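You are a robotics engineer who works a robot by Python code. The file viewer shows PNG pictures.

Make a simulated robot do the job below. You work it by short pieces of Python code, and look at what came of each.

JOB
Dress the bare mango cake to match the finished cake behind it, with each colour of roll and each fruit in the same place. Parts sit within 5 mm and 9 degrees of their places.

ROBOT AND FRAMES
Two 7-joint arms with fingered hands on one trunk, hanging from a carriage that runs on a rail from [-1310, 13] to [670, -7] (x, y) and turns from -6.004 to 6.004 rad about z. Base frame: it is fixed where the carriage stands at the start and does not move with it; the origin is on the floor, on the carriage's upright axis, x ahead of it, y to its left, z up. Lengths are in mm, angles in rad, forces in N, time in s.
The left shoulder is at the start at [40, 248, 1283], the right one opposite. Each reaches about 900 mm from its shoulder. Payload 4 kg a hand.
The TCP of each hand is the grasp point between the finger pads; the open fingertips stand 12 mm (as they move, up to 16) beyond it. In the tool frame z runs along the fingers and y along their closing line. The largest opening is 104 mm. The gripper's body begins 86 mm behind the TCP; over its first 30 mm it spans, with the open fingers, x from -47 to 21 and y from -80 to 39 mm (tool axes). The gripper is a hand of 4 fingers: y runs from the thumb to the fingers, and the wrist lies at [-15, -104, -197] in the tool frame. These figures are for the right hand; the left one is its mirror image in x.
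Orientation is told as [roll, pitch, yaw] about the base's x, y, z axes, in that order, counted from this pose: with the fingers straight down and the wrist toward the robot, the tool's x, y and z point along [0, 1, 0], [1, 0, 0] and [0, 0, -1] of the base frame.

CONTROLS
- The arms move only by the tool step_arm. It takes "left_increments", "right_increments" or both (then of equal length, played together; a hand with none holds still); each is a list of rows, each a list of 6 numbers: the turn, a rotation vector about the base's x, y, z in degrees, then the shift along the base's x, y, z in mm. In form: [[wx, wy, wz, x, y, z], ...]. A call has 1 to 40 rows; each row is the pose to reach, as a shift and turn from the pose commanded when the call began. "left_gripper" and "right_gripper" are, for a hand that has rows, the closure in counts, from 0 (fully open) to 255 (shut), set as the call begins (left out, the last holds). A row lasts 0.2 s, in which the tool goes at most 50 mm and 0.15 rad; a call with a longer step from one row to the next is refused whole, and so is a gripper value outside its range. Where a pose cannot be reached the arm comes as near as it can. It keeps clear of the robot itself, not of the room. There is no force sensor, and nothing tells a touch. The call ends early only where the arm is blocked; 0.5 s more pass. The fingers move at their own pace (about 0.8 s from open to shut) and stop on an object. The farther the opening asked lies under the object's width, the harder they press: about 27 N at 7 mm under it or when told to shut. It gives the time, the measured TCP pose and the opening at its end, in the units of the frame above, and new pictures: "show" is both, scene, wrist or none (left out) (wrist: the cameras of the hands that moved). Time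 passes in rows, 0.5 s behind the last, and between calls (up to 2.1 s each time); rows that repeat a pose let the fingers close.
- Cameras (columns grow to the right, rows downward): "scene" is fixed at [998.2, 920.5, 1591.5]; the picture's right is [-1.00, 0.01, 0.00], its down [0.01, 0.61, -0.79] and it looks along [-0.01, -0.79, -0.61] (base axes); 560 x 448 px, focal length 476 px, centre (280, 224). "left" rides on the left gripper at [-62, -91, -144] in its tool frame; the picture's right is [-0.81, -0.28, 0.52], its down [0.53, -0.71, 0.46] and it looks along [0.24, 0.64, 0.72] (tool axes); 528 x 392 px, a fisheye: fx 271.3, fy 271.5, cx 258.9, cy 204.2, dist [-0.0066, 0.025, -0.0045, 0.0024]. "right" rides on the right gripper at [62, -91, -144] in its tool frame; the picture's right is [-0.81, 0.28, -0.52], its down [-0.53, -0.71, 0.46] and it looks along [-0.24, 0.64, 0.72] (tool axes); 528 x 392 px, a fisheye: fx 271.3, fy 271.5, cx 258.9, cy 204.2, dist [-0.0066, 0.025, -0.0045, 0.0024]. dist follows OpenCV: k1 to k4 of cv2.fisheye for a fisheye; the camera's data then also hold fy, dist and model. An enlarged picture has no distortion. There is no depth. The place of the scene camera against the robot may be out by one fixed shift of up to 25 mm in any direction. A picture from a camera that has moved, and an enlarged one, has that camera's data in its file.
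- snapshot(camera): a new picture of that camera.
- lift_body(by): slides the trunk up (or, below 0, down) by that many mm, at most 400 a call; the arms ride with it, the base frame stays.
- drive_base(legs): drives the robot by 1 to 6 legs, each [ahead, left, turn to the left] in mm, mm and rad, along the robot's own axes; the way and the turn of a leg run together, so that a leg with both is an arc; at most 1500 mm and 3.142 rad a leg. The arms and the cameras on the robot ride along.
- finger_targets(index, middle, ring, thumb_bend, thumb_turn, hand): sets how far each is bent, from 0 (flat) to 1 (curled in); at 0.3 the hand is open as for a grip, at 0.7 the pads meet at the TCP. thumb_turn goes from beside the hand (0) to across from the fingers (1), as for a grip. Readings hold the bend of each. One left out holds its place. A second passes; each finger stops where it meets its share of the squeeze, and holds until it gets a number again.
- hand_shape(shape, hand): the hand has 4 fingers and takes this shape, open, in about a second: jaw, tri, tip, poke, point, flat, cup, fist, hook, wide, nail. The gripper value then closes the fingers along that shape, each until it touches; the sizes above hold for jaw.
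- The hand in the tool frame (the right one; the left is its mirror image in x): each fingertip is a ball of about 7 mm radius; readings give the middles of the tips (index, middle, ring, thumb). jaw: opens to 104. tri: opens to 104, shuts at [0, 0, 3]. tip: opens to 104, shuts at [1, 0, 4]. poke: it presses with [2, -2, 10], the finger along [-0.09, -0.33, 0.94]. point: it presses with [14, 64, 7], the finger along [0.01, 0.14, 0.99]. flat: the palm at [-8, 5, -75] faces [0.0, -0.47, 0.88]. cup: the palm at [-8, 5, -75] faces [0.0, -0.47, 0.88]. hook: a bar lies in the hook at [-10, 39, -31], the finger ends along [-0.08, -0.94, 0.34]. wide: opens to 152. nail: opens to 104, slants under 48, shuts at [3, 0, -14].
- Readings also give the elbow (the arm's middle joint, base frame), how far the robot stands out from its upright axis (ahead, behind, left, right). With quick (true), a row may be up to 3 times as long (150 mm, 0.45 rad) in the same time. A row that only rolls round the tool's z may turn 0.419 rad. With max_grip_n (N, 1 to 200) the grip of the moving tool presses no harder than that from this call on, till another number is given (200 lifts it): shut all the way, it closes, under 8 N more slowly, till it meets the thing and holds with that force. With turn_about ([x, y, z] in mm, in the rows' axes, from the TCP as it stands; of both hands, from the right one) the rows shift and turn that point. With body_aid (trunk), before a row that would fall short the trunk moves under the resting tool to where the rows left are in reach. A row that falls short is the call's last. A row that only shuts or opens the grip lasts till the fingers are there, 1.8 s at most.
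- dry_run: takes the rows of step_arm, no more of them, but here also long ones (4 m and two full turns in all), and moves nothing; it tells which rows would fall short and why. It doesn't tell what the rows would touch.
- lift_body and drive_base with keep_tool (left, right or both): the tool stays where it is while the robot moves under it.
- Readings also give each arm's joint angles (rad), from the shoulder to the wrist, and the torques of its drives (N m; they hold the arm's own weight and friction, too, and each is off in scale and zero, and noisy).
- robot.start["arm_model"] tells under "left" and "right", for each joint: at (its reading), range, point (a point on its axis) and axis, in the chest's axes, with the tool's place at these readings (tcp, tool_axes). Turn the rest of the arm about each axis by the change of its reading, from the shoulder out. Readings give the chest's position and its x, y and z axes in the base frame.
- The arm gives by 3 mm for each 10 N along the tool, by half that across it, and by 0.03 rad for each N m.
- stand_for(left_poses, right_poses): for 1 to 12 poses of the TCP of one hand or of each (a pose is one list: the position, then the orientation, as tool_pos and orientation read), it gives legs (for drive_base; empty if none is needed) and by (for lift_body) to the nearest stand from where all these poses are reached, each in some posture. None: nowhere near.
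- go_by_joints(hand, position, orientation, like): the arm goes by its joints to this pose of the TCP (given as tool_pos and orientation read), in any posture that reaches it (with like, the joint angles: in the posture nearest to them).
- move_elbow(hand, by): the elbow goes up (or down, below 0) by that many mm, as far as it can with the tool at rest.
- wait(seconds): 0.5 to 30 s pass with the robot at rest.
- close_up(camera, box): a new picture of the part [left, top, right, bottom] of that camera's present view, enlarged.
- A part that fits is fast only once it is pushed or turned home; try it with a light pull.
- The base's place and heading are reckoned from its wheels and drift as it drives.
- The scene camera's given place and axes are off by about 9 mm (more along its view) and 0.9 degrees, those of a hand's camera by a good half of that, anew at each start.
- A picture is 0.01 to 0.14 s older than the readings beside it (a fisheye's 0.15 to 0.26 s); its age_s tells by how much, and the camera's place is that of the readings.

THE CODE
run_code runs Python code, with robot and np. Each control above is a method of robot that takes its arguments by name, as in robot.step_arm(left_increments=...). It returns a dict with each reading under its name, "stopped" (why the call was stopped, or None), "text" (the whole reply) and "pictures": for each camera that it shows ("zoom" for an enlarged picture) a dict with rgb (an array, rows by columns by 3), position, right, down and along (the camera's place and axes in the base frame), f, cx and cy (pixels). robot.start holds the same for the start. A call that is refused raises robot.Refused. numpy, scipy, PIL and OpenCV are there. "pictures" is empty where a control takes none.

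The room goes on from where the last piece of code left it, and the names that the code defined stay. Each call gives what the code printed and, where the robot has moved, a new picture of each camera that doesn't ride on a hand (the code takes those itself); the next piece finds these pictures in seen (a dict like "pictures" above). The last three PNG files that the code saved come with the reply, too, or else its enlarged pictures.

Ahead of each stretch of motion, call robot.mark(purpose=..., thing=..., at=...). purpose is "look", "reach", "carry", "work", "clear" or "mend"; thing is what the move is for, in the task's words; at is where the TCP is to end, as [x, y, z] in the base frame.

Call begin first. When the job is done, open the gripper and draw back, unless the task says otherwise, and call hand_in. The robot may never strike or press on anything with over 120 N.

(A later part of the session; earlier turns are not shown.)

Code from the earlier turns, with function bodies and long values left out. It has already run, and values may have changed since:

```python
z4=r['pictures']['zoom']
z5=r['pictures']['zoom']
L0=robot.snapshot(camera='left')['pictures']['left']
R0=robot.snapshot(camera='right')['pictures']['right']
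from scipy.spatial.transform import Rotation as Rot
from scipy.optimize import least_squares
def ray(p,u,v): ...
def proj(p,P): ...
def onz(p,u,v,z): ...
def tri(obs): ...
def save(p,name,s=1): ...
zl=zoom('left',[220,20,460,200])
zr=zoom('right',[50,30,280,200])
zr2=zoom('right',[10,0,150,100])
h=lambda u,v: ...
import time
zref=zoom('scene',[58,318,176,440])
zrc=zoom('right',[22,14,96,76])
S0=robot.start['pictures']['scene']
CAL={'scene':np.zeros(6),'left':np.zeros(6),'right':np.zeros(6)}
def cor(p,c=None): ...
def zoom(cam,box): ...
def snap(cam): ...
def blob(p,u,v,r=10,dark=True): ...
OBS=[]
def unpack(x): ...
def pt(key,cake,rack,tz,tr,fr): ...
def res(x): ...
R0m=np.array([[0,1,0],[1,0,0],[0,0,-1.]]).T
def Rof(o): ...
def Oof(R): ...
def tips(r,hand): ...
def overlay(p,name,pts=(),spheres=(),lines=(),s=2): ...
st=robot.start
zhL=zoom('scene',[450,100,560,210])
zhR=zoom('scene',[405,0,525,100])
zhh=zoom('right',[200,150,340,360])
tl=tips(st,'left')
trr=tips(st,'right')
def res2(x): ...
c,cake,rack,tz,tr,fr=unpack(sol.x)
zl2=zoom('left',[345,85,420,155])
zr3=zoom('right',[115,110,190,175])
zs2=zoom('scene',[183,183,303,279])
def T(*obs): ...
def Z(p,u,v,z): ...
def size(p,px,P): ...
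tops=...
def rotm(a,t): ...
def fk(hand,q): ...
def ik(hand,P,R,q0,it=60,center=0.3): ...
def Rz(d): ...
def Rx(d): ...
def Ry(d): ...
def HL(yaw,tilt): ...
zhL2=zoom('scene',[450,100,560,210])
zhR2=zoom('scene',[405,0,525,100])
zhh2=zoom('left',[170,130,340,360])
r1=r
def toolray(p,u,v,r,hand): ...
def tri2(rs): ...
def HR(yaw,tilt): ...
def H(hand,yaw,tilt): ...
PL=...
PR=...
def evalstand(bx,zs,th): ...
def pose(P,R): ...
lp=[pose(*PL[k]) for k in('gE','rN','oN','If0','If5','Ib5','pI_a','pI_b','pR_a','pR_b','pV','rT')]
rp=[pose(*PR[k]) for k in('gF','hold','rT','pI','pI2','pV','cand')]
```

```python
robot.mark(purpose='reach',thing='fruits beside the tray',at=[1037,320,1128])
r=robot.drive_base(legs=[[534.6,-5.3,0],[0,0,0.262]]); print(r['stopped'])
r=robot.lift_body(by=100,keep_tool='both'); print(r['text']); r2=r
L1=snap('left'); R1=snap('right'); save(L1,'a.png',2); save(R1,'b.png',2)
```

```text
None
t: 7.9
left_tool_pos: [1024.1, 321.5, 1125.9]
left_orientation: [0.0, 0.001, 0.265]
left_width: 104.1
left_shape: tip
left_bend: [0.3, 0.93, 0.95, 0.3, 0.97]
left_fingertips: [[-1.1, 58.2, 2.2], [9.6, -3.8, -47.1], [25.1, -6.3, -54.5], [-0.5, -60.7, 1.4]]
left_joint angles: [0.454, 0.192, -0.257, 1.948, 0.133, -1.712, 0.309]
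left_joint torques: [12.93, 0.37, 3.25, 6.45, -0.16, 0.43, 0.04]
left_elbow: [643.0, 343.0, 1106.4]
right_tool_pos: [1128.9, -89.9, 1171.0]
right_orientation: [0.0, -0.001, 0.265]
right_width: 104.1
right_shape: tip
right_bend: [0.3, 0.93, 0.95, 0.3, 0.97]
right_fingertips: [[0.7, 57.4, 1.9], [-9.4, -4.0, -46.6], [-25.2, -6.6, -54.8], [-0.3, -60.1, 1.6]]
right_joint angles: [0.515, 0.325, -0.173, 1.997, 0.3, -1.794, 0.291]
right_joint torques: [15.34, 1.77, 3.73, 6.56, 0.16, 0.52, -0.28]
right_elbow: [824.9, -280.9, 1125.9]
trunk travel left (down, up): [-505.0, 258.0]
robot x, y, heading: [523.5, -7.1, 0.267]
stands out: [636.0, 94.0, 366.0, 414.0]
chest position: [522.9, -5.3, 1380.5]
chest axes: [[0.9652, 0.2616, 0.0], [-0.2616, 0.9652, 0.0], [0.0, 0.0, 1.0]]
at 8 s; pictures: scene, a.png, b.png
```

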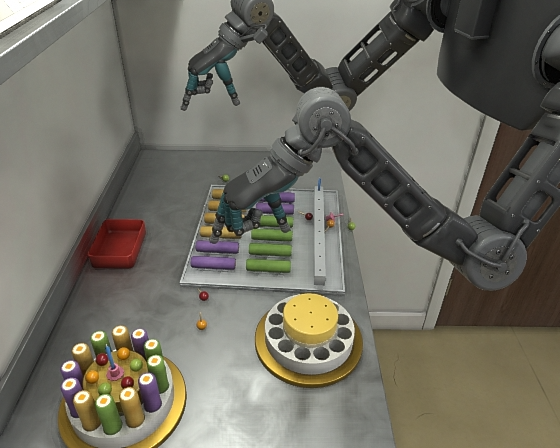

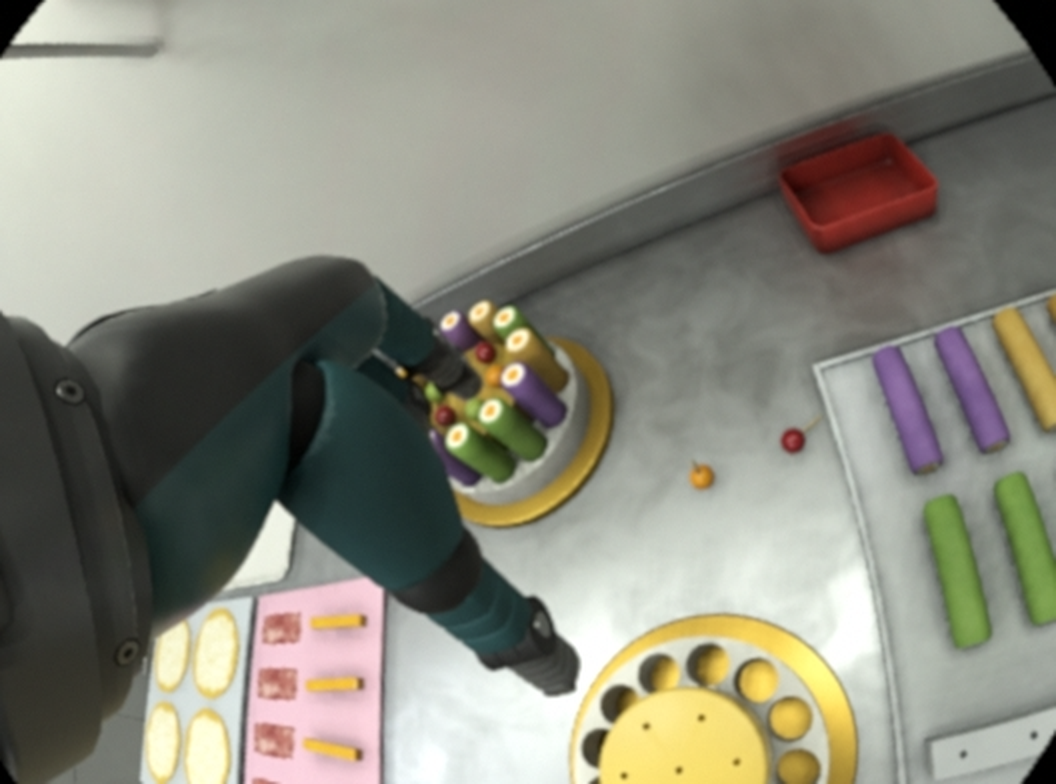

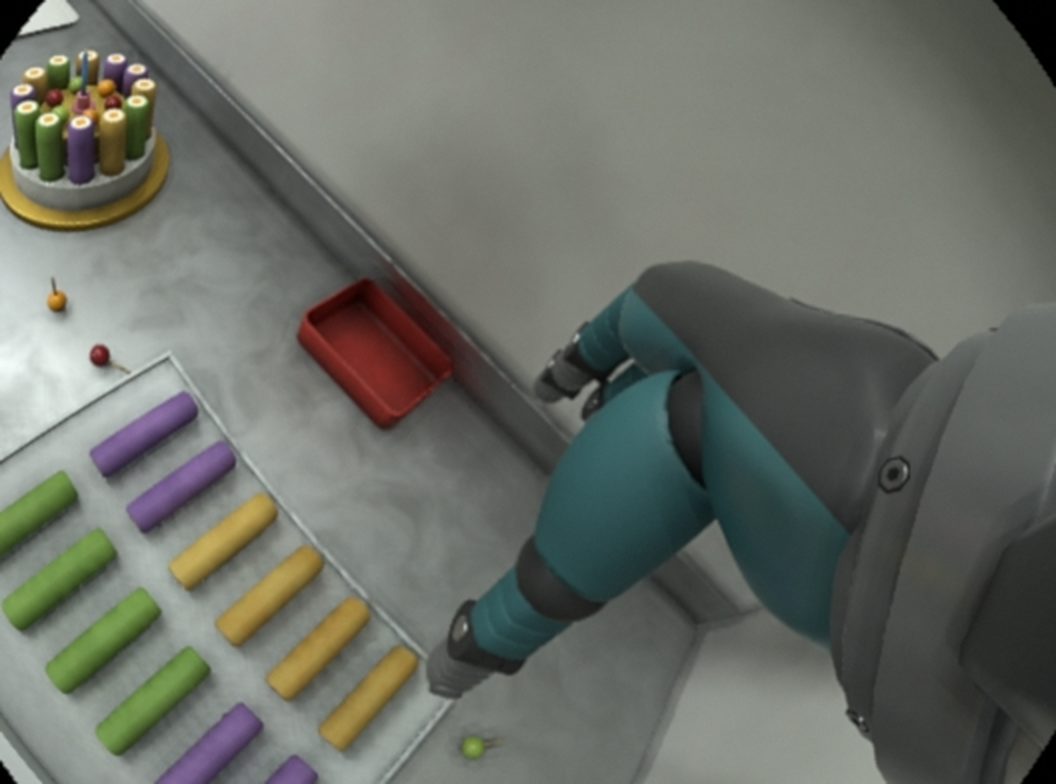

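```python
zA=zoom('left',[285,305,430,391]); zB=zoom('left',[335,170,430,255]); zC=zoom('left',[205,140,310,245])
save(zA,'a.png',2); save(zB,'b.png',2); save(zC,'c.png',2)
```

```text
at 8 s; pictures: a.png, b.png, c.png
```

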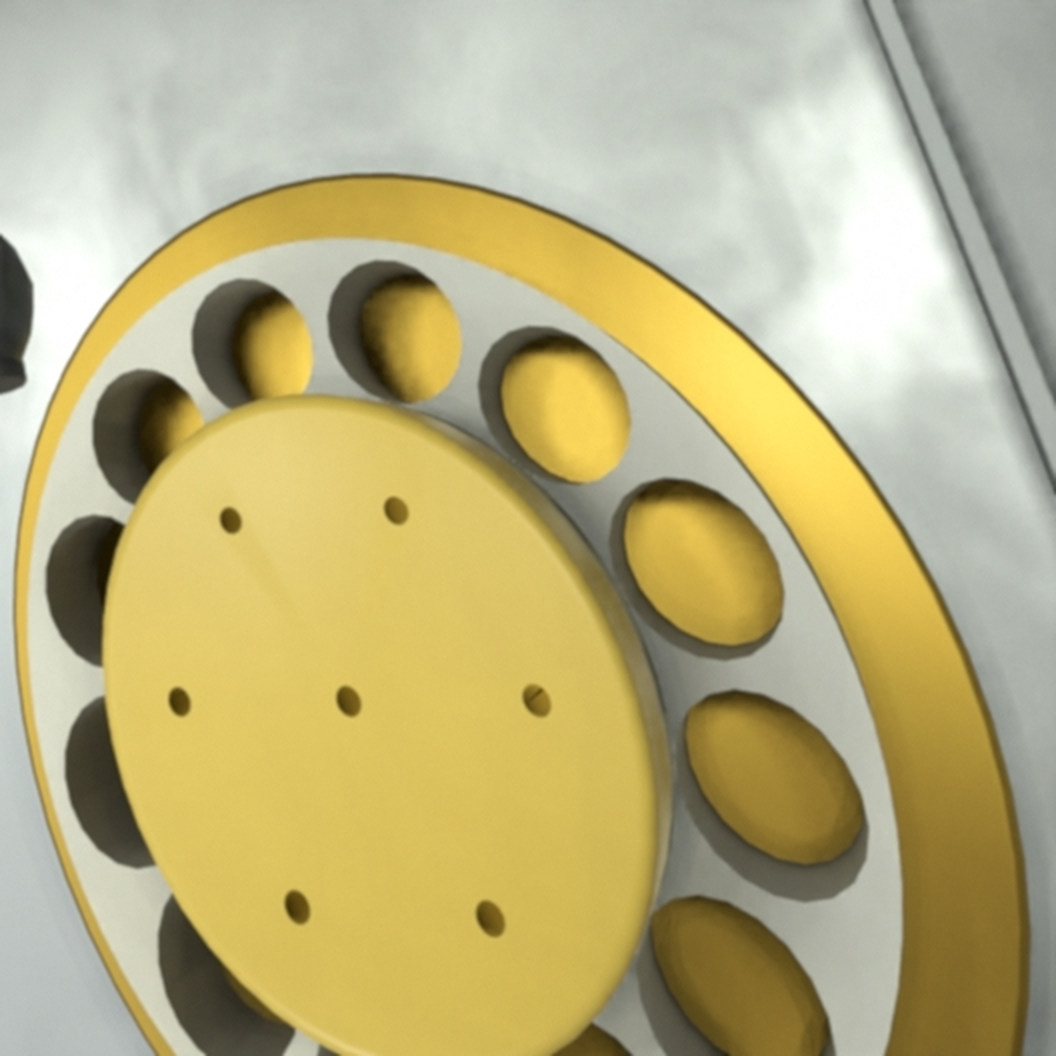

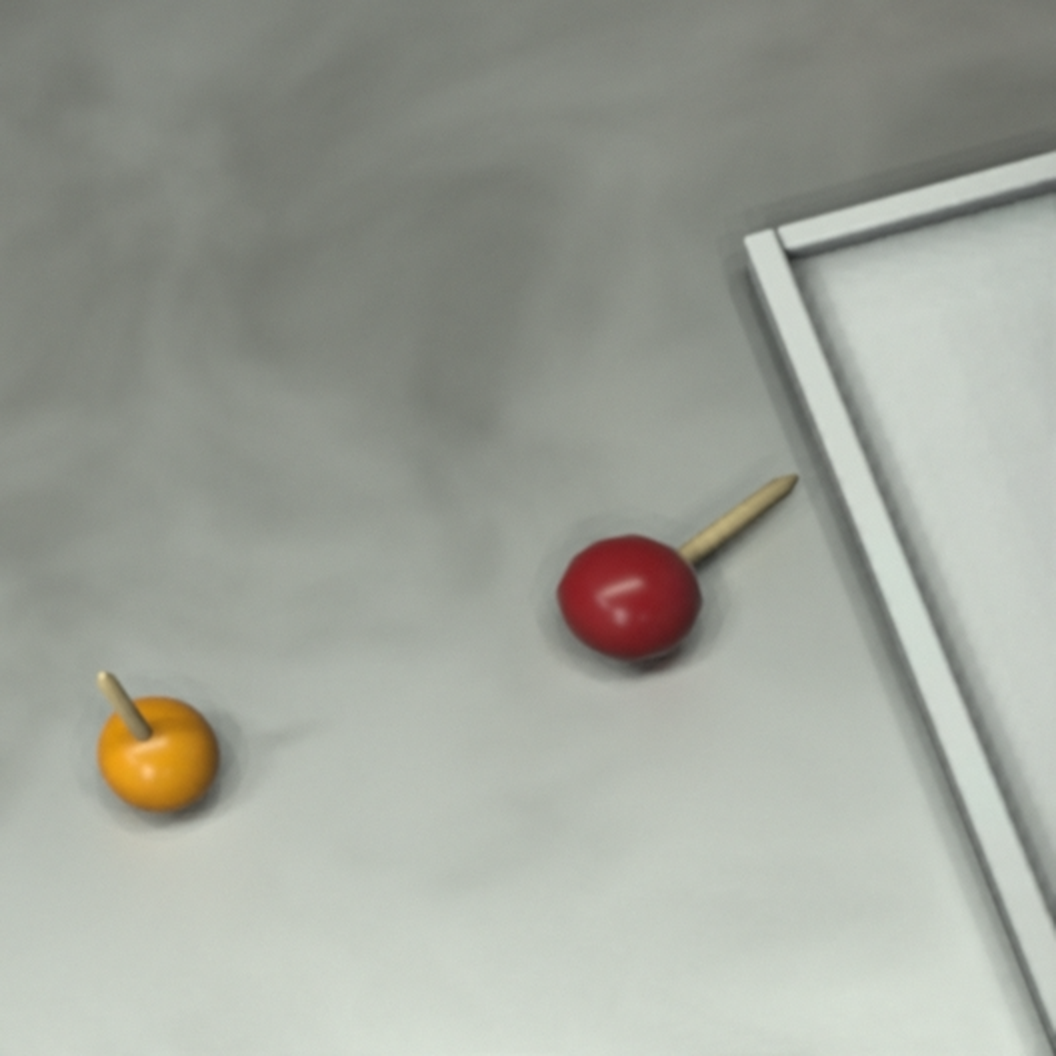

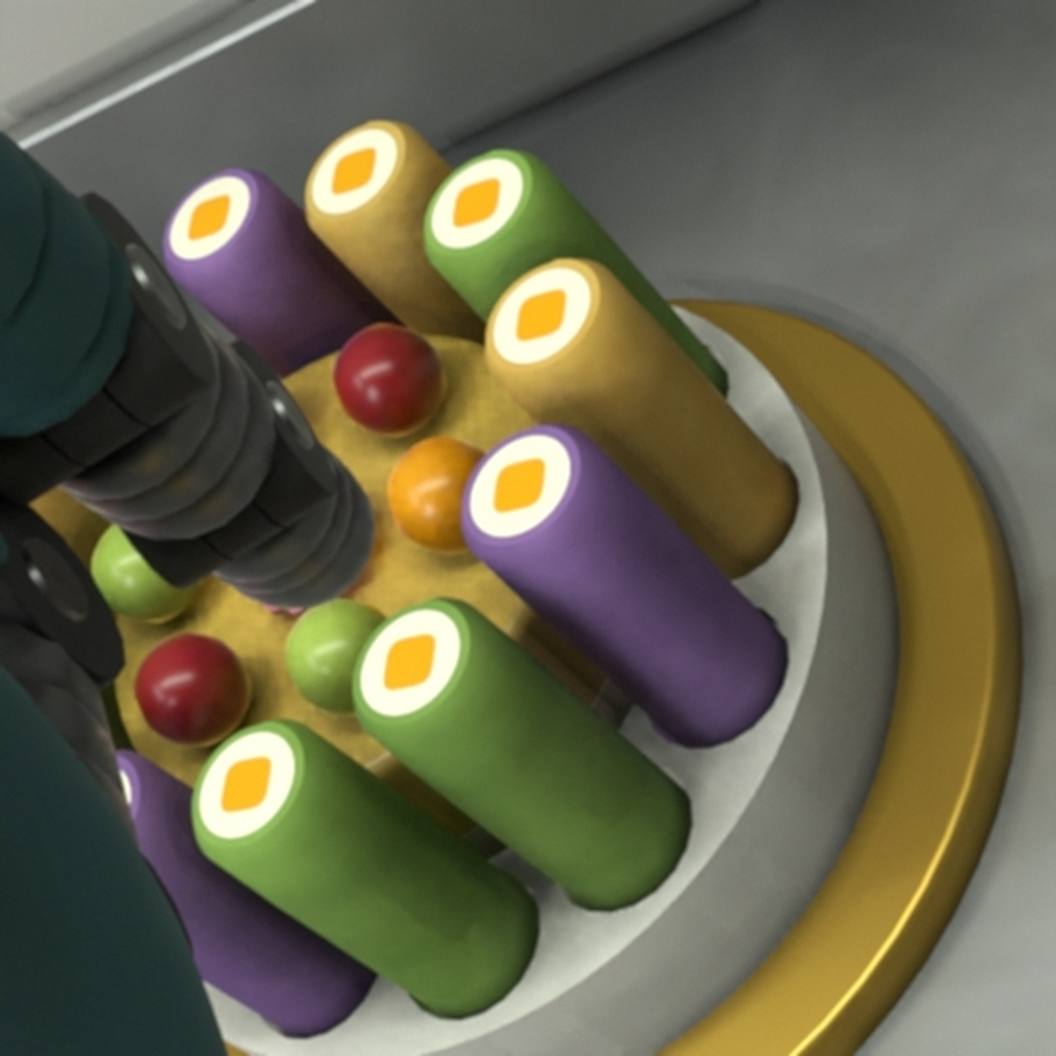

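```python
zD=zoom('right',[15,125,100,200]); zE=zoom('right',[2,20,85,100]); zF=zoom('right',[195,325,260,390])
save(zD,'a.png',2); save(zE,'b.png',2); save(zF,'c.png',2)
```

```text
at 8 s; pictures: a.png, b.png, c.png
```

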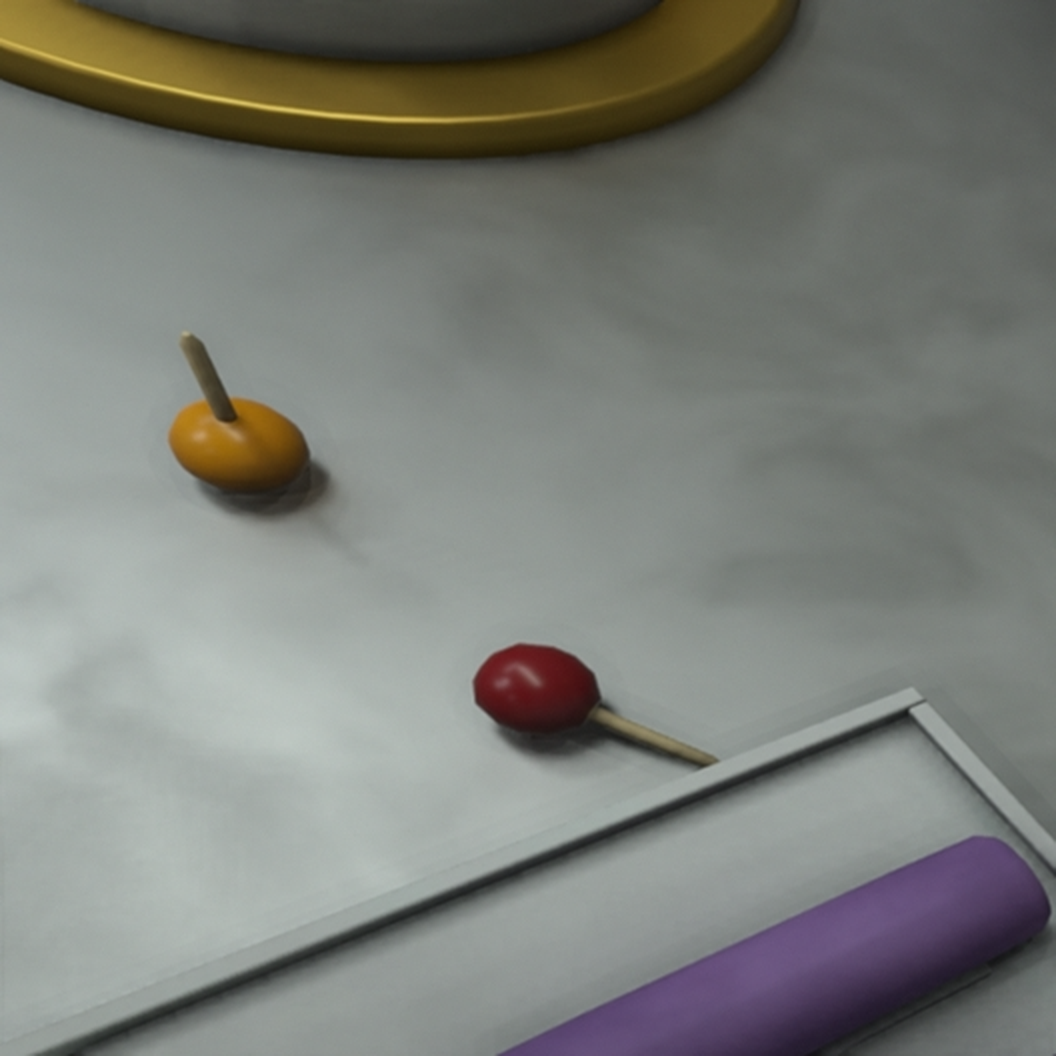

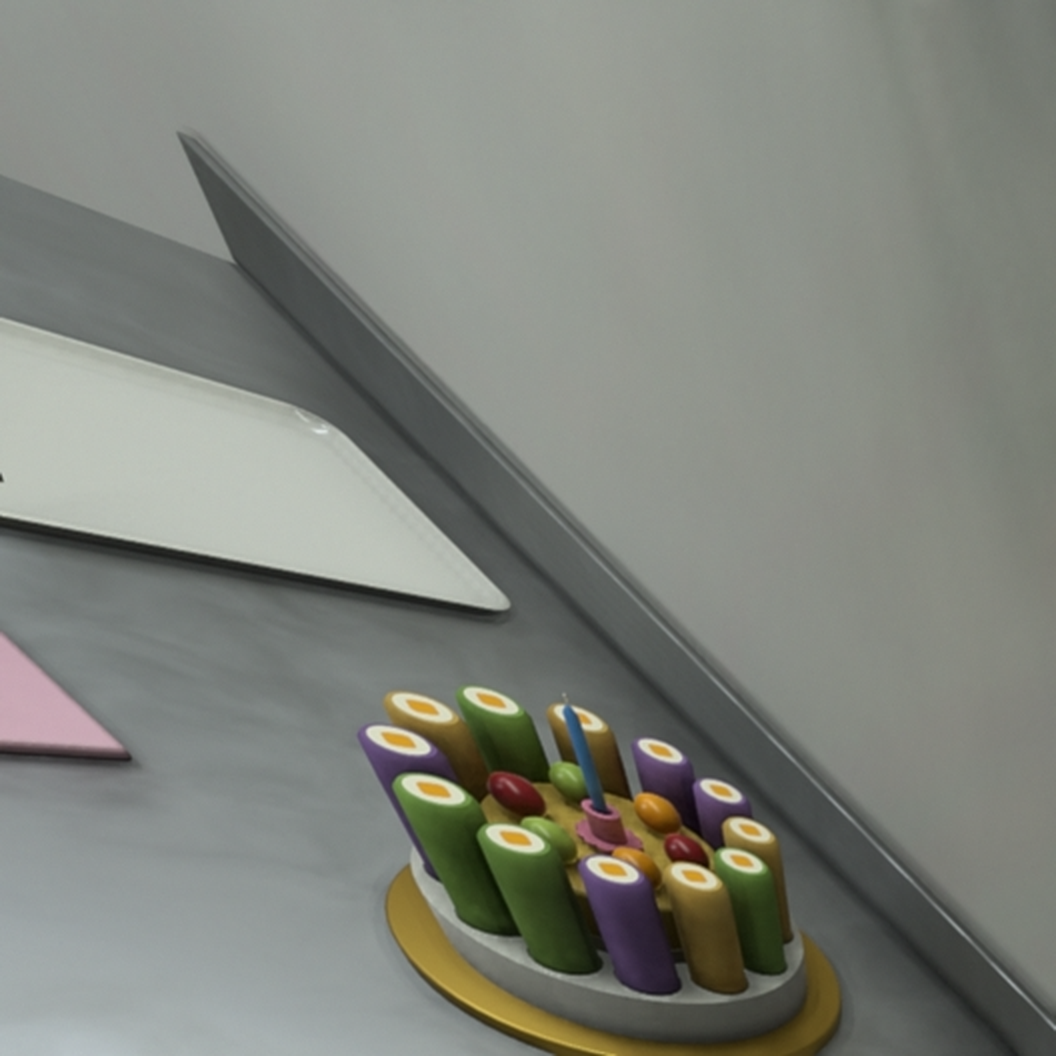

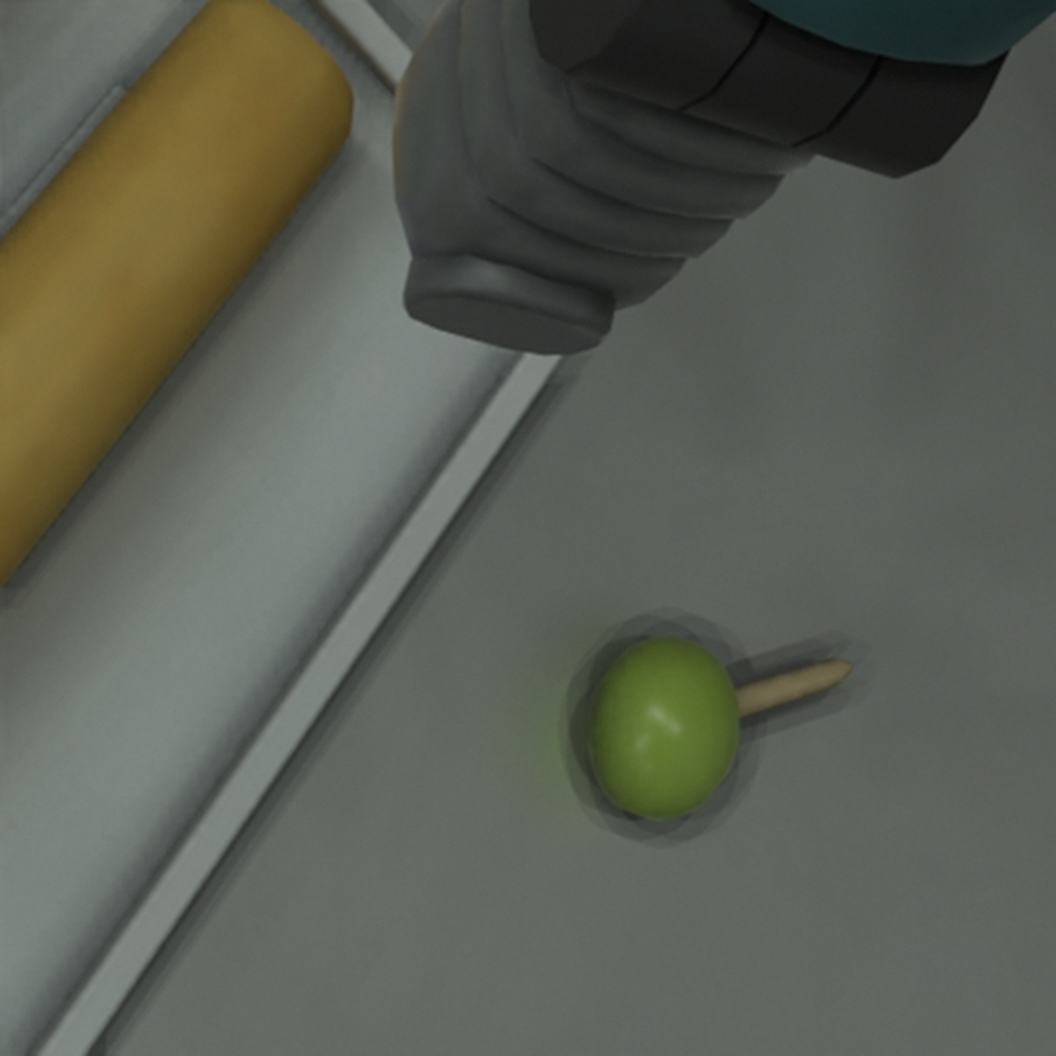

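```python
zG=zoom('scene',[205,175,299,250]); zH=zoom('scene',[165,45,259,120]); zI=zoom('left',[450,345,527,391])
overlay(zG,'a.png',spheres=[(t,7) for t in tips(r2,'left')]); overlay(zH,'b.png',spheres=[(t,7) for t in tips(r2,'right')]); save(zI,'c.png',2)
```

```text
at 8 s; pictures: a.png, b.png, c.png
```

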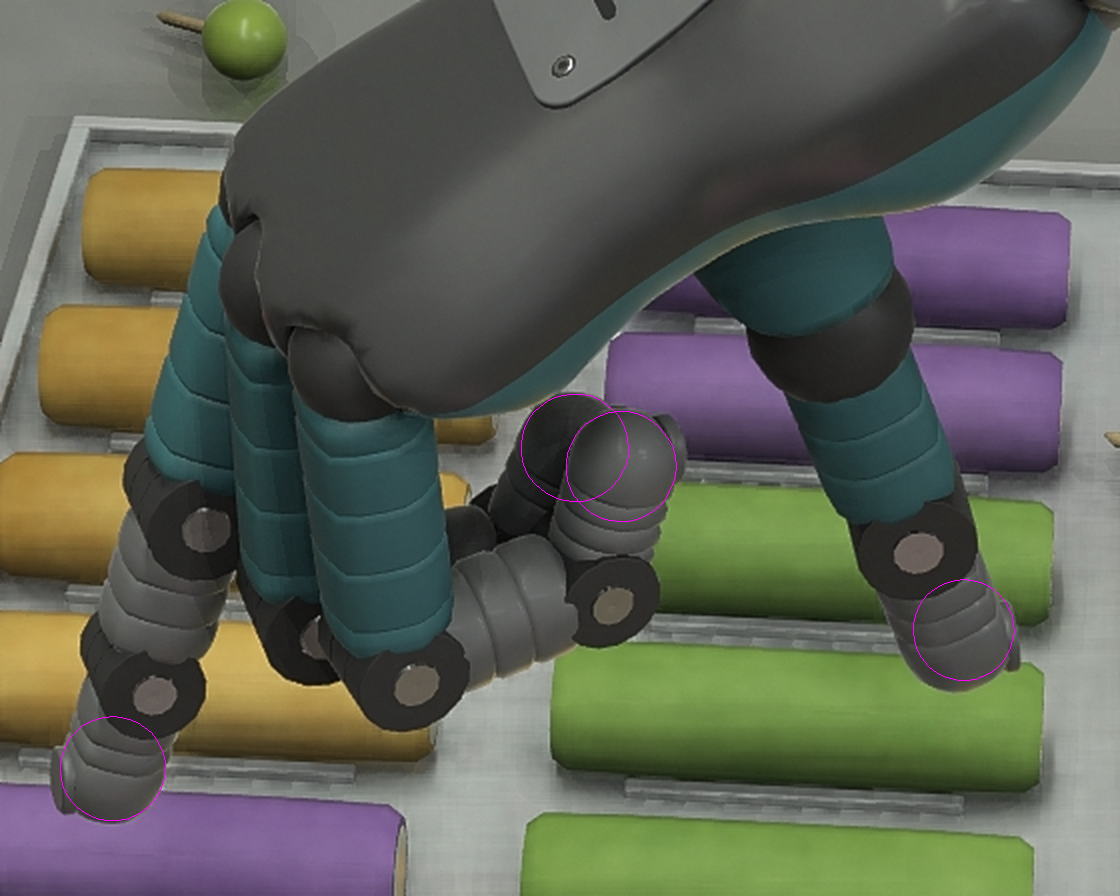

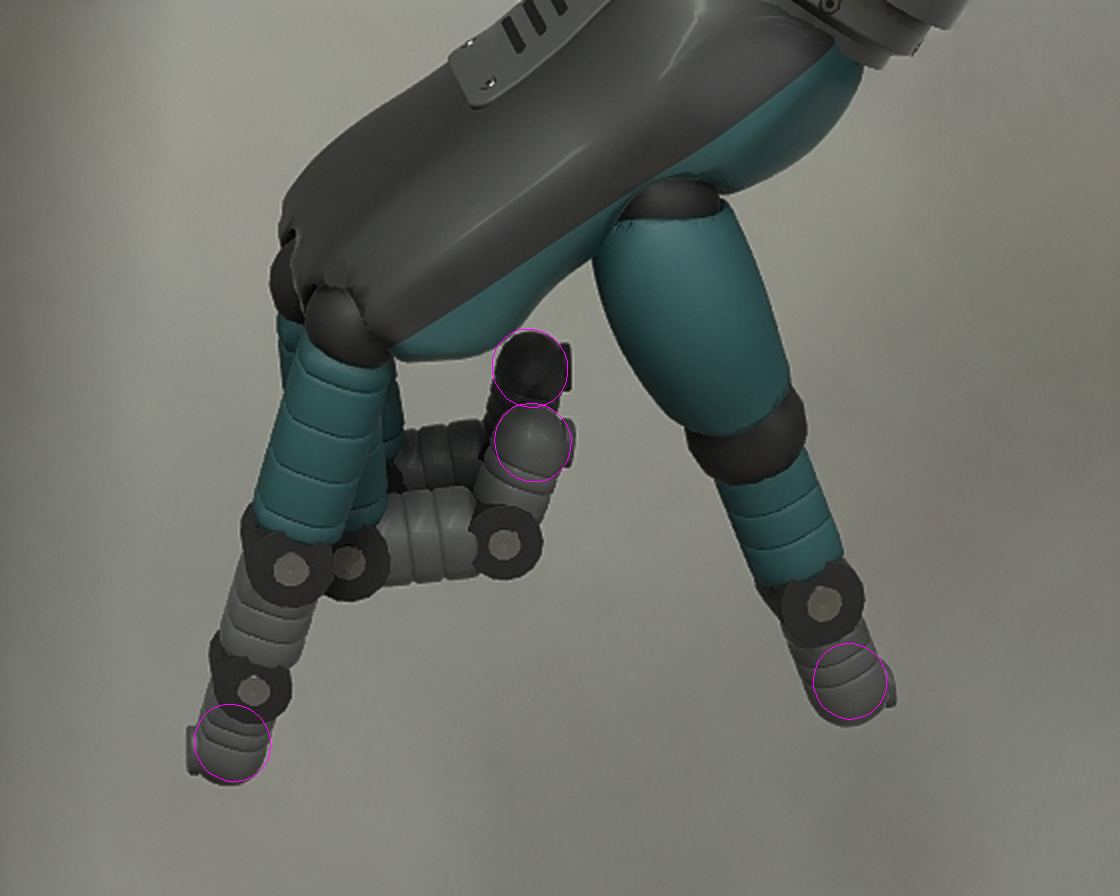

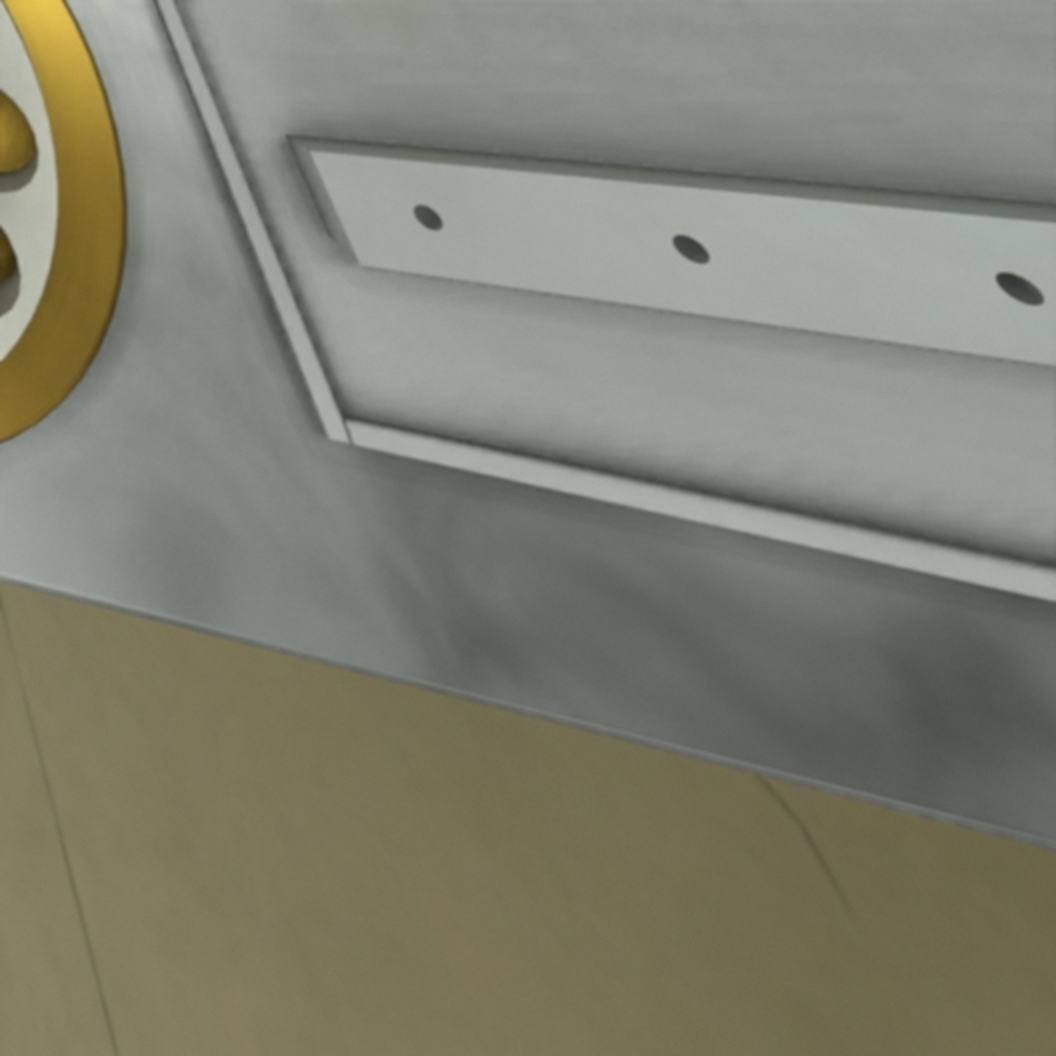

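```python
print(zG['position'],zG['along'])
for z in (zl,zl2,L0,zhh2): z['st']='L0'
for z in (zr,zr2,zrc,R0,zr3,zhh): z['st']='R0'
for z in (zA,zB,zC,zI,L1): z['st']='L1'
for z in (zD,zE,zF,R1): z['st']='R1'
STN={'L0':(st,'left'),'R0':(st,'right'),'L1':(r2,'left'),'R1':(r2,'right')}
def ptm(p,u,v,r=0):
    u,v=h(u,v)
    return blob(p,u,v,r) if r else (u,v)
O2=[o for o in OBS if o[0]!=('free','gF') or True]
for k,(u,v) in {'c':(348,700),30:(231,520),-30:(396,510),-90:(537,700),210:(490,917),150:(297,906),90:(179,701)}.items(): O2.append((('top',k),zA,*ptm(zA,u,v,12),0.6))
for k,(u,v) in {345:(395,331),315:(555,405),285:(697,568),255:(777,795)}.items(): O2.append((('ring',k),zA,*h(u,v),1.5))
for k,(u,v) in enumerate([(428,217),(691,249),(1019,288)]): O2.append((('rack',k),zI,*ptm(zI,u,v,15),0.7))
O2+=[(('tray','t2'),zI,*h(330,441),1.2),(('tray','t1'),zB,*h(744,238),1.2),(('tray','t1'),zD,*h(915,687),1.2),(('tray','t4'),zG,*h(73,117),1.5)]
free=['candle_tip','gE','gE_tip','oT','gF','rN','oN','hold_tip','oN_tip','rN_tip','gF_tip']
O2=[o for o in O2 if not(o[0]==('free','gE_tip') and o[1] is not z4)]
O2+=[(('free',k),p,*h(u,v),s) for k,p,u,v,s in[('rN',zB,630,597,1),('oN',zB,159,755,1),('oN_tip',zB,102,674,1),('rN_tip',zB,798,477,1),('rN',zD,536,689,1),('oN',zD,239,444,1),('oN_tip',zD,184,333,1),
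    ('gF',zF,665,728,1),('gF_tip',zF,853,665,1),('gF',zG,245,38,1),('gF_tip',zG,157,17,1.5),('gE',zl2,565,792,1),('gE',zr3,256,699,1),('gE_tip',zl2,775,673,1),('gE_tip',zr3,450,832,1),
    ('oT',zl2,365,602,1),('oT',zr3,451,486,1),('hold_tip',zl2,580,559,1),('hold_tip',zr3,463,607,1)]]
O2+=[(('free','oN_tip'),z5,217,269,1),(('free','rN_tip'),z5,204,120,1)]
for i,(u,v) in zip((4,5,6),[(204,484),(447,333),(703,174)]): O2.append((('rack',i),zl2,*ptm(zl2,u,v,12),0.7))
for i,(u,v) in zip((3,4,5,6),[(289,120),(521,293),(745,461),(961,623)]): O2.append((('rack',i),zr3,*ptm(zr3,u,v,12),0.7))
angs=[305,275,245,215,185,155,125,95,65,35,5,335]
O2+=[(('ref',a),zref,*h(*t),0.8) for a,t in zip(angs,tops)]
O2+=[(('ref',a),zC,*h(u,v),0.8) for a,u,v in[(5,210,217),(335,353,172),(305,477,202),(275,542,314),(245,519,485),(215,410,661),(185,247,783)]]
O2+=[(('ref',a),zE,*h(u,v),0.6) for a,u,v in[(155,398,741),(185,432,790),(215,515,839),(245,613,869),(275,694,877),(305,741,861),(335,748,830),(5,720,791),(35,659,751),(95,491,701),(125,421,708)]]
tl1=tips(r1,'left'); tr1=tips(r1,'right'); tl2=tips(r2,'left'); tr2=tips(r2,'right')
# (picture, world point by readings, station of the hand, u, v, sigma)
TIP2=[(zhL,tl[3],'L0',*h(856,728),2.5),(zhL,tl[2],'L0',*h(385,786),2.5),(zhR,trr[3],'R0',*h(555,749),2.0),(zhR,trr[0],'R0',*h(147,756),2.0),
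      (zhh,trr[0],'R0',*h(516,188),3.0),(zhh,trr[1],'R0',*h(587,240),3.0),(zhh,trr[3],'R0',*h(318,893),6.0),
      (zhL2,tl1[0],'L0',*h(347,727),2.0),(zhL2,tl1[2],'L0',*h(756,567),2.0),(zhR2,tr1[0],'R0',*h(140,749),2.0),(zhh2,tl1[0],'L0',*h(444,266),2.5),
      (zG,tl2[0],'L1',*h(114,772),3.0),(zG,tl2[3],'L1',*h(958,637),3.0),(zG,tl2[2],'L1',*h(625,461),3.0),
      (zH,tr2[0],'R1',*h(229,748),2.5),(zH,tr2[3],'R1',*h(848,686),2.5),(zH,tr2[1],'R1',*h(534,440),2.5),(zH,tr2[2],'R1',*h(530,367),2.5)]
def stT(name,d,pre):
    r,hand=STN[name]; c=np.array(r[hand+'_tool_pos']); R=Rot.from_rotvec(d[:3]).as_matrix(); t=c+d[3:]-R@c
    if name in('L0','R0'):
        Rp=rotm([0,0,1],pre[2]); c0=np.array([523,0,0.]); t=Rp@(t-c0)+c0+[pre[0],pre[1],0]; R=Rp@R
    return R,t
def movecam(q,R,t):
    q=dict(q); q['position']=R@q['position']+t
    for k in('right','down','along'): q[k]=R@q[k]
    return q
def BA(x0=None,verbose=True):
    global cake,rack,tz,tr,fr,refc,STD,PRE,FR
    names=list(STN); nf=len(free)
    def un(x):
        c={'scene':x[0:6],'left':x[6:12],'right':x[12:18]}
        return c,x[18:25],x[25:30],x[30],x[31:39].reshape(4,2),x[39:43],x[43:46],x[46:46+3*nf].reshape(-1,3),dict(zip(names,x[46+3*nf:].reshape(-1,6)))
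    groups={}
    for o in O2: groups.setdefault(id(o[1]),[]).append(o)
    def rs(x):
        c,ck,rk,tz_,tr_,rf,pre,fr_,sd=un(x); r=[]; TS={n:stT(n,sd[n],pre) for n in names}
        def cam(p):
            q=cor(p,c[p['cam']])
            return movecam(q,*TS[p['st']]) if 'st' in p else q
        def P(key):
            if key[0]=='ref':
                a=np.radians(key[1])+rf[3]; return rf[:3]+ck[5]*np.array([np.cos(a),np.sin(a),0])
            return pt(key,ck,rk,tz_,tr_,fr_)
        for g in groups.values():
            uv=np.atleast_2d(proj(cam(g[0][1]),[P(o[0]) for o in g]))
            r+=list(((uv-[[o[2],o[3]] for o in g])/np.array([[o[4]] for o in g])).ravel())
        for p,W,s,u,v,sg in TIP2:
            R,t=TS[s]; r+=list((proj(cam(p),R@W+t)-[u,v])/sg)
        r+=list(c['scene'][:3]/0.010)+list(c['scene'][3:]/12)
        for k in('left','right'): r+=list(c[k][:3]/0.006)+list(c[k][3:]/3.5)
        for n in names: r+=list(sd[n][:3]/0.0015)+list(sd[n][3:]/0.4)
        r+=[pre[0]/2,pre[1]/2,pre[2]/0.003]
        return np.array(r)
    x0=np.r_[CAL['scene'],CAL['left'],CAL['right'],cake,rack,tz,tr.ravel(),refc,PRE,np.array([FR[k] for k in free]).ravel(),np.array([STD.get(n,np.zeros(6)) for n in names]).ravel()]
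    s=least_squares(rs,x0,x_scale='jac',max_nfev=15); c,cake,rack,tz,tr,refc,PRE,fr,STD=un(s.x); FR=dict(zip(free,fr))
    for k in c: CAL[k]=c[k].copy()
    if verbose:
        sd=np.sqrt(np.diag(np.linalg.inv(s.jac.T@s.jac)))
        print('rms',np.sqrt(np.mean(s.fun**2)))
        for i,k in enumerate(c): print(k,np.degrees(c[k][:3]),c[k][3:],'sd',np.degrees(sd[6*i:6*i+3]),sd[6*i+3:6*i+6])
        print('cake',cake,np.degrees(cake[3]),'sd',sd[18:21]); print('rack',rack,np.degrees(rack[3]),'ref',refc,np.degrees(refc[3]),'pre',PRE[:2],np.degrees(PRE[2]))
        for n in names: print(n,np.degrees(STD[n][:3]),STD[n][3:])
        i=0
        for g in groups.values():
            for o in g:
                if np.abs(s.fun[i:i+2]).max()>2: print('big',o[0],o[1]['cam'],o[1].get('st'),s.fun[i:i+2])
                i+=2
        print('tips',s.fun[i:i+2*len(TIP2)])
FR=dict(zip(free,fr)); FR.update(oN_tip=np.array([1127,292,906.]),rN_tip=np.array([1146,185,861.]),gF_tip=np.array([1147,-286,861.]))
refc=np.array([1239.5,460,972,0]); PRE=np.zeros(3); STD={}
t0=time.time(); BA(); print(time.time()-t0)
for k,v in FR.items(): print(k,v)
print(tz,tr)
```

```text
[ 998.2  920.5 1591.5] [-0.01 -0.79 -0.61]
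rms 0.5053118907796268
scene [ 0.72  0.66 -0.7 ] [  7.38  -4.55 -13.01] sd [0.05 0.08 0.06] [1.32 0.89 1.82]
left [ 0.29  0.09 -0.28] [ 4.81  3.31 -2.47] sd [0.1  0.1  0.09] [0.81 0.64 0.49]
right [ 0.06 -0.02 -0.37] [ 1.19  1.87 -3.11] sd [0.1  0.11 0.09] [0.72 0.74 0.85]
cake [915.74 323.77 941.79   0.    33.93  65.92 903.98] 0.13603257532310617 sd [0.57 0.79 0.67]
rack [882.43 157.87 896.04  -0.07  45.9 ] -4.0045409141393105 ref [1239.16  459.65  972.65   -0.01] -0.2906966322480977 pre [0.67 0.45] 0.008010080587162361
L0 [-0.03  0.04  0.03] [ 0.15 -0.13 -0.14]
R0 [-0.02 -0.03  0.02] [-0.13  0.14  0.12]
L1 [ 0.04 -0.06 -0.02] [-0.03  0.01 -0.01]
R1 [-0.    0.02  0.01] [ 0.01 -0.04  0.02]
big ('tray', 't2') scene None [-0.2   3.11]
big ('ring', 255) left L1 [-2.89 -0.61]
tips [ 0.79  0.63  0.6  -0.38 -0.45  0.2  -0.39  0.17  0.    1.22  0.25  0.38 -0.48 -1.17  0.75 -1.26 -0.76  0.45 -0.23 -0.07 -0.22 -0.23 -0.27 -0.18  1.17 -0.75
 -0.52  1.17  0.46 -0.73  0.3  -0.79 -0.44  0.65 -0.22  0.4 ]
3.432694435119629
candle_tip [ 859.63 -162.2   933.56]
gE [784.43 -35.92 869.79]
gE_tip [782.77 -71.69 869.1 ]
oT [838.97 -34.87 878.12]
gF [1123.05 -261.53  871.2 ]
rN [1131.59  212.73  870.67]
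oN [1127.01  291.09  870.3 ]
hold_tip [805.24 -55.28 894.  ]
oN_tip [1126.95  290.98  906.18]
rN_tip [1148.35  182.35  861.42]
gF_tip [1147.46 -287.34  861.12]
873.2103207073259 [[1188.18  175.19]
 [ 830.83  199.13]
 [ 802.71 -196.05]
 [1160.4  -221.42]]
at 8 s; pictures: none, as the robot has not moved
```

```python
from scipy.spatial.transform import Slerp
A=np.array
TZ=860.6; FLOOR=867.6
CK=cake[:3].copy(); CYAW=cake[3]
def hole(a,r=34.): t=np.radians(a)+CYAW; return CK+r*A([np.cos(t),np.sin(t),0])
def socket(a): p=hole(a,66.); p[2]=cake[6]; return p
EX=A([np.cos(rack[3]),np.sin(rack[3]),0]); EY=A([-EX[1],EX[0],0]); EZ=A([0,0,1.])
def tipsat(w):   # left-hand tip centres at opening w
    zi=3.5+3.5*np.sin(np.pi*min(w,104)/110)
    return A([-1,w/2+7,zi]),A([0,-w/2-8,zi-1])
def handsph(hand,w):
    ti,tt=tipsat(w); S=[]
    def cap(a,b,ra,rb,n):
        for s in np.linspace(0,1,n): S.append(np.r_[A(a)*(1-s)+A(b)*s,ra*(1-s)+rb*s])
    S.append(np.r_[ti,7.2]); S.append(np.r_[tt,8.])
    cap([-12.5,31,-78],ti+(A([-12.5,31,-78])-ti)*0.1,10,7.5,9)
    c=A([0,-35,-90.]); m=c+(tt-c)*0.45
    cap(c,m,16,12,5); cap(m,tt+(c-tt)*0.1,11,8.5,6)
    cap([9,34,-79],[13,30,-30],10,10,6); cap([13,30,-30],[10,3,-27],10,7.5,4); cap([10,3,-27],[9.6,-4,-47],7.5,7,3)
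    cap([31,30,-78],[32,25,-32],10,10.5,6); cap([32,25,-32],[27,-5,-35],10.5,7.5,4); cap([27,-5,-35],[25,-6,-54],7.5,7,3)
    for x in(-6,13,32): cap([x,22,-86],[15+(x-13)*0.7,-50,-128],16,18,5)
    cap([15,-62,-140],[15,-104,-197],36,42,4)
    cap([-18,-75,-148],[-66,-100,-156],10,10,5); S.append([-68,-100,-156,22])
    S=A(S,float)
    if hand=='right': S[:,0]*=-1
    return S
def sd_box(X,c,hs,R=np.eye(3)):
    q=np.abs((X-c)@R)-hs; return np.linalg.norm(np.maximum(q,0),axis=1)+np.minimum(q.max(1),0)
def sd_cyl(X,a,b,r):
    a=A(a,float);b=A(b,float);L=np.linalg.norm(b-a);u=(b-a)/L;t=(X-a)@u;rad=np.linalg.norm(X-a-np.outer(t,u),axis=1)
    q=np.stack([rad-r,np.abs(t-L/2)-L/2],1); return np.linalg.norm(np.maximum(q,0),axis=1)+np.minimum(q.max(1),0)
def sd_fruit(X,c,tip): return np.minimum(np.linalg.norm(X-c,axis=1)-10,sd_cyl(X,c,tip,2))
RT=np.stack([EX,EY,EZ],1); TCN=np.r_[tr.mean(0),0]; thx=np.linalg.norm(tr[0]-tr[1])/2; thy=np.linalg.norm(tr[0]-tr[3])/2
W={}
W['table']=lambda X:sd_box(X,A([1101,300,TZ-25]),A([319,750,25]))
W['floor']=lambda X:sd_box(X,TCN+[0,0,FLOOR-3],A([thx,thy,3]),RT)
W['rim']=lambda X:np.min([sd_box(X,TCN+[0,0,867]+s*(thx-2)*EX,A([2,thy,6.3]),RT) for s in(1,-1)]+[sd_box(X,TCN+[0,0,867]+s*(thy-2)*EY,A([thx,2,6.3]),RT) for s in(1,-1)],0)
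W['rack']=lambda X:sd_box(X,rack[:3]-3.5*rack[4]*EY-[0,0,14],A([12.2,182,14]),RT)
W['cake']=lambda X:np.min([sd_cyl(X,CK*[1,1,0]+[0,0,860],CK*[1,1,0]+[0,0,z],r) for z,r in((872.5,106),(904,87),(941.8,50.5))],0)
W['ref']=lambda X:np.min([sd_cyl(X,[1239,460,860],[1239,460,z],r) for z,r in((872.5,106),(904,87),(973,81),(1010,5))],0)
W['redbox']=lambda X:sd_box(X,A([1345,40,880]),A([55,75,22]))
W['candle']=lambda X:sd_cyl(X,[859.6,-162.2,890],[859.6,-162.2,940],3.2)
FRU={k:(FR[k].copy(),FR[k+'_tip'].copy()) for k in('gE','gF','rN','oN')}
FRU['oT']=(FR['oT'].copy(),A([858.9,-5.8,868.])); FRU['rT']=(Z(z4,146,297,877.8),A([920.1,-87.8,877.6]))
def setfruit(k,c,t): FRU[k]=(A(c,float),A(t,float)); W[k]=lambda X,k=k:sd_fruit(X,*FRU[k])
for k in list(FRU): setfruit(k,*FRU[k])
HT=FR['hold_tip'].copy(); HROOT=A([828.7,-57.7,883.]); HAX=(HT-HROOT)/np.linalg.norm(HT-HROOT)
W['holder']=lambda X:np.min([sd_cyl(X,HROOT,HT,2),sd_cyl(X,HROOT,HROOT-5*HAX,14),sd_cyl(X,HROOT,HROOT-19*HAX,8)],0)
ROLL={}
for i in range(6):
    f0=A([945.3,132.5,881.4])-56*i*EY; ROLL['f%d'%i]=(f0,f0+100*EX); ROLL['b%d'%i]=(f0+125.4*EX,f0+225.4*EX)
def setroll(k,a,b): ROLL[k]=(A(a,float),A(b,float)); W[k]=lambda X,k=k:sd_cyl(X,*ROLL[k],14)
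for k in list(ROLL): setroll(k,*ROLL[k])
def clear(hand,poses,w,skip=(),extra=None,top=4):
    S=handsph(hand,w)
    if extra is not None: S=np.vstack([S,extra])
    X=np.vstack([S[:,:3]@R.T+P for P,R in poses]); rr=np.tile(S[:,3],len(poses)); out=[]
    for k,f in W.items():
        if k in skip: continue
        d=f(X)-rr; i=d.argmin(); out.append((round(float(d[i]),1),k,'row%d'%(i//len(S)),'s%d'%(i%len(S))))
    return sorted(out)[:top]
LAST=r2
def cur(hand): return A(LAST[hand+'_tool_pos'],float),Rof(LAST[hand+'_orientation'])
S1=snap('scene')
overlay(S1,'a.png',spheres=[(cur(hd)[0]+cur(hd)[1]@s[:3],s[3]) for hd in('left','right') for s in handsph(hd,104)],lines=[v for v in ROLL.values()],s=3)
overlay(zs2,'b.png',spheres=[(e,14) for v in ROLL.values() for e in (v[0]+14*EX,v[1]-14*EX)])
print(thx,thy,FRU['rT'])
```

```text
179.0753589530553 198.79290628182417 (array([891.67, -65.53, 877.8 ]), array([920.1, -87.8, 877.6]))
at 8 s; pictures: a.png, b.png
```

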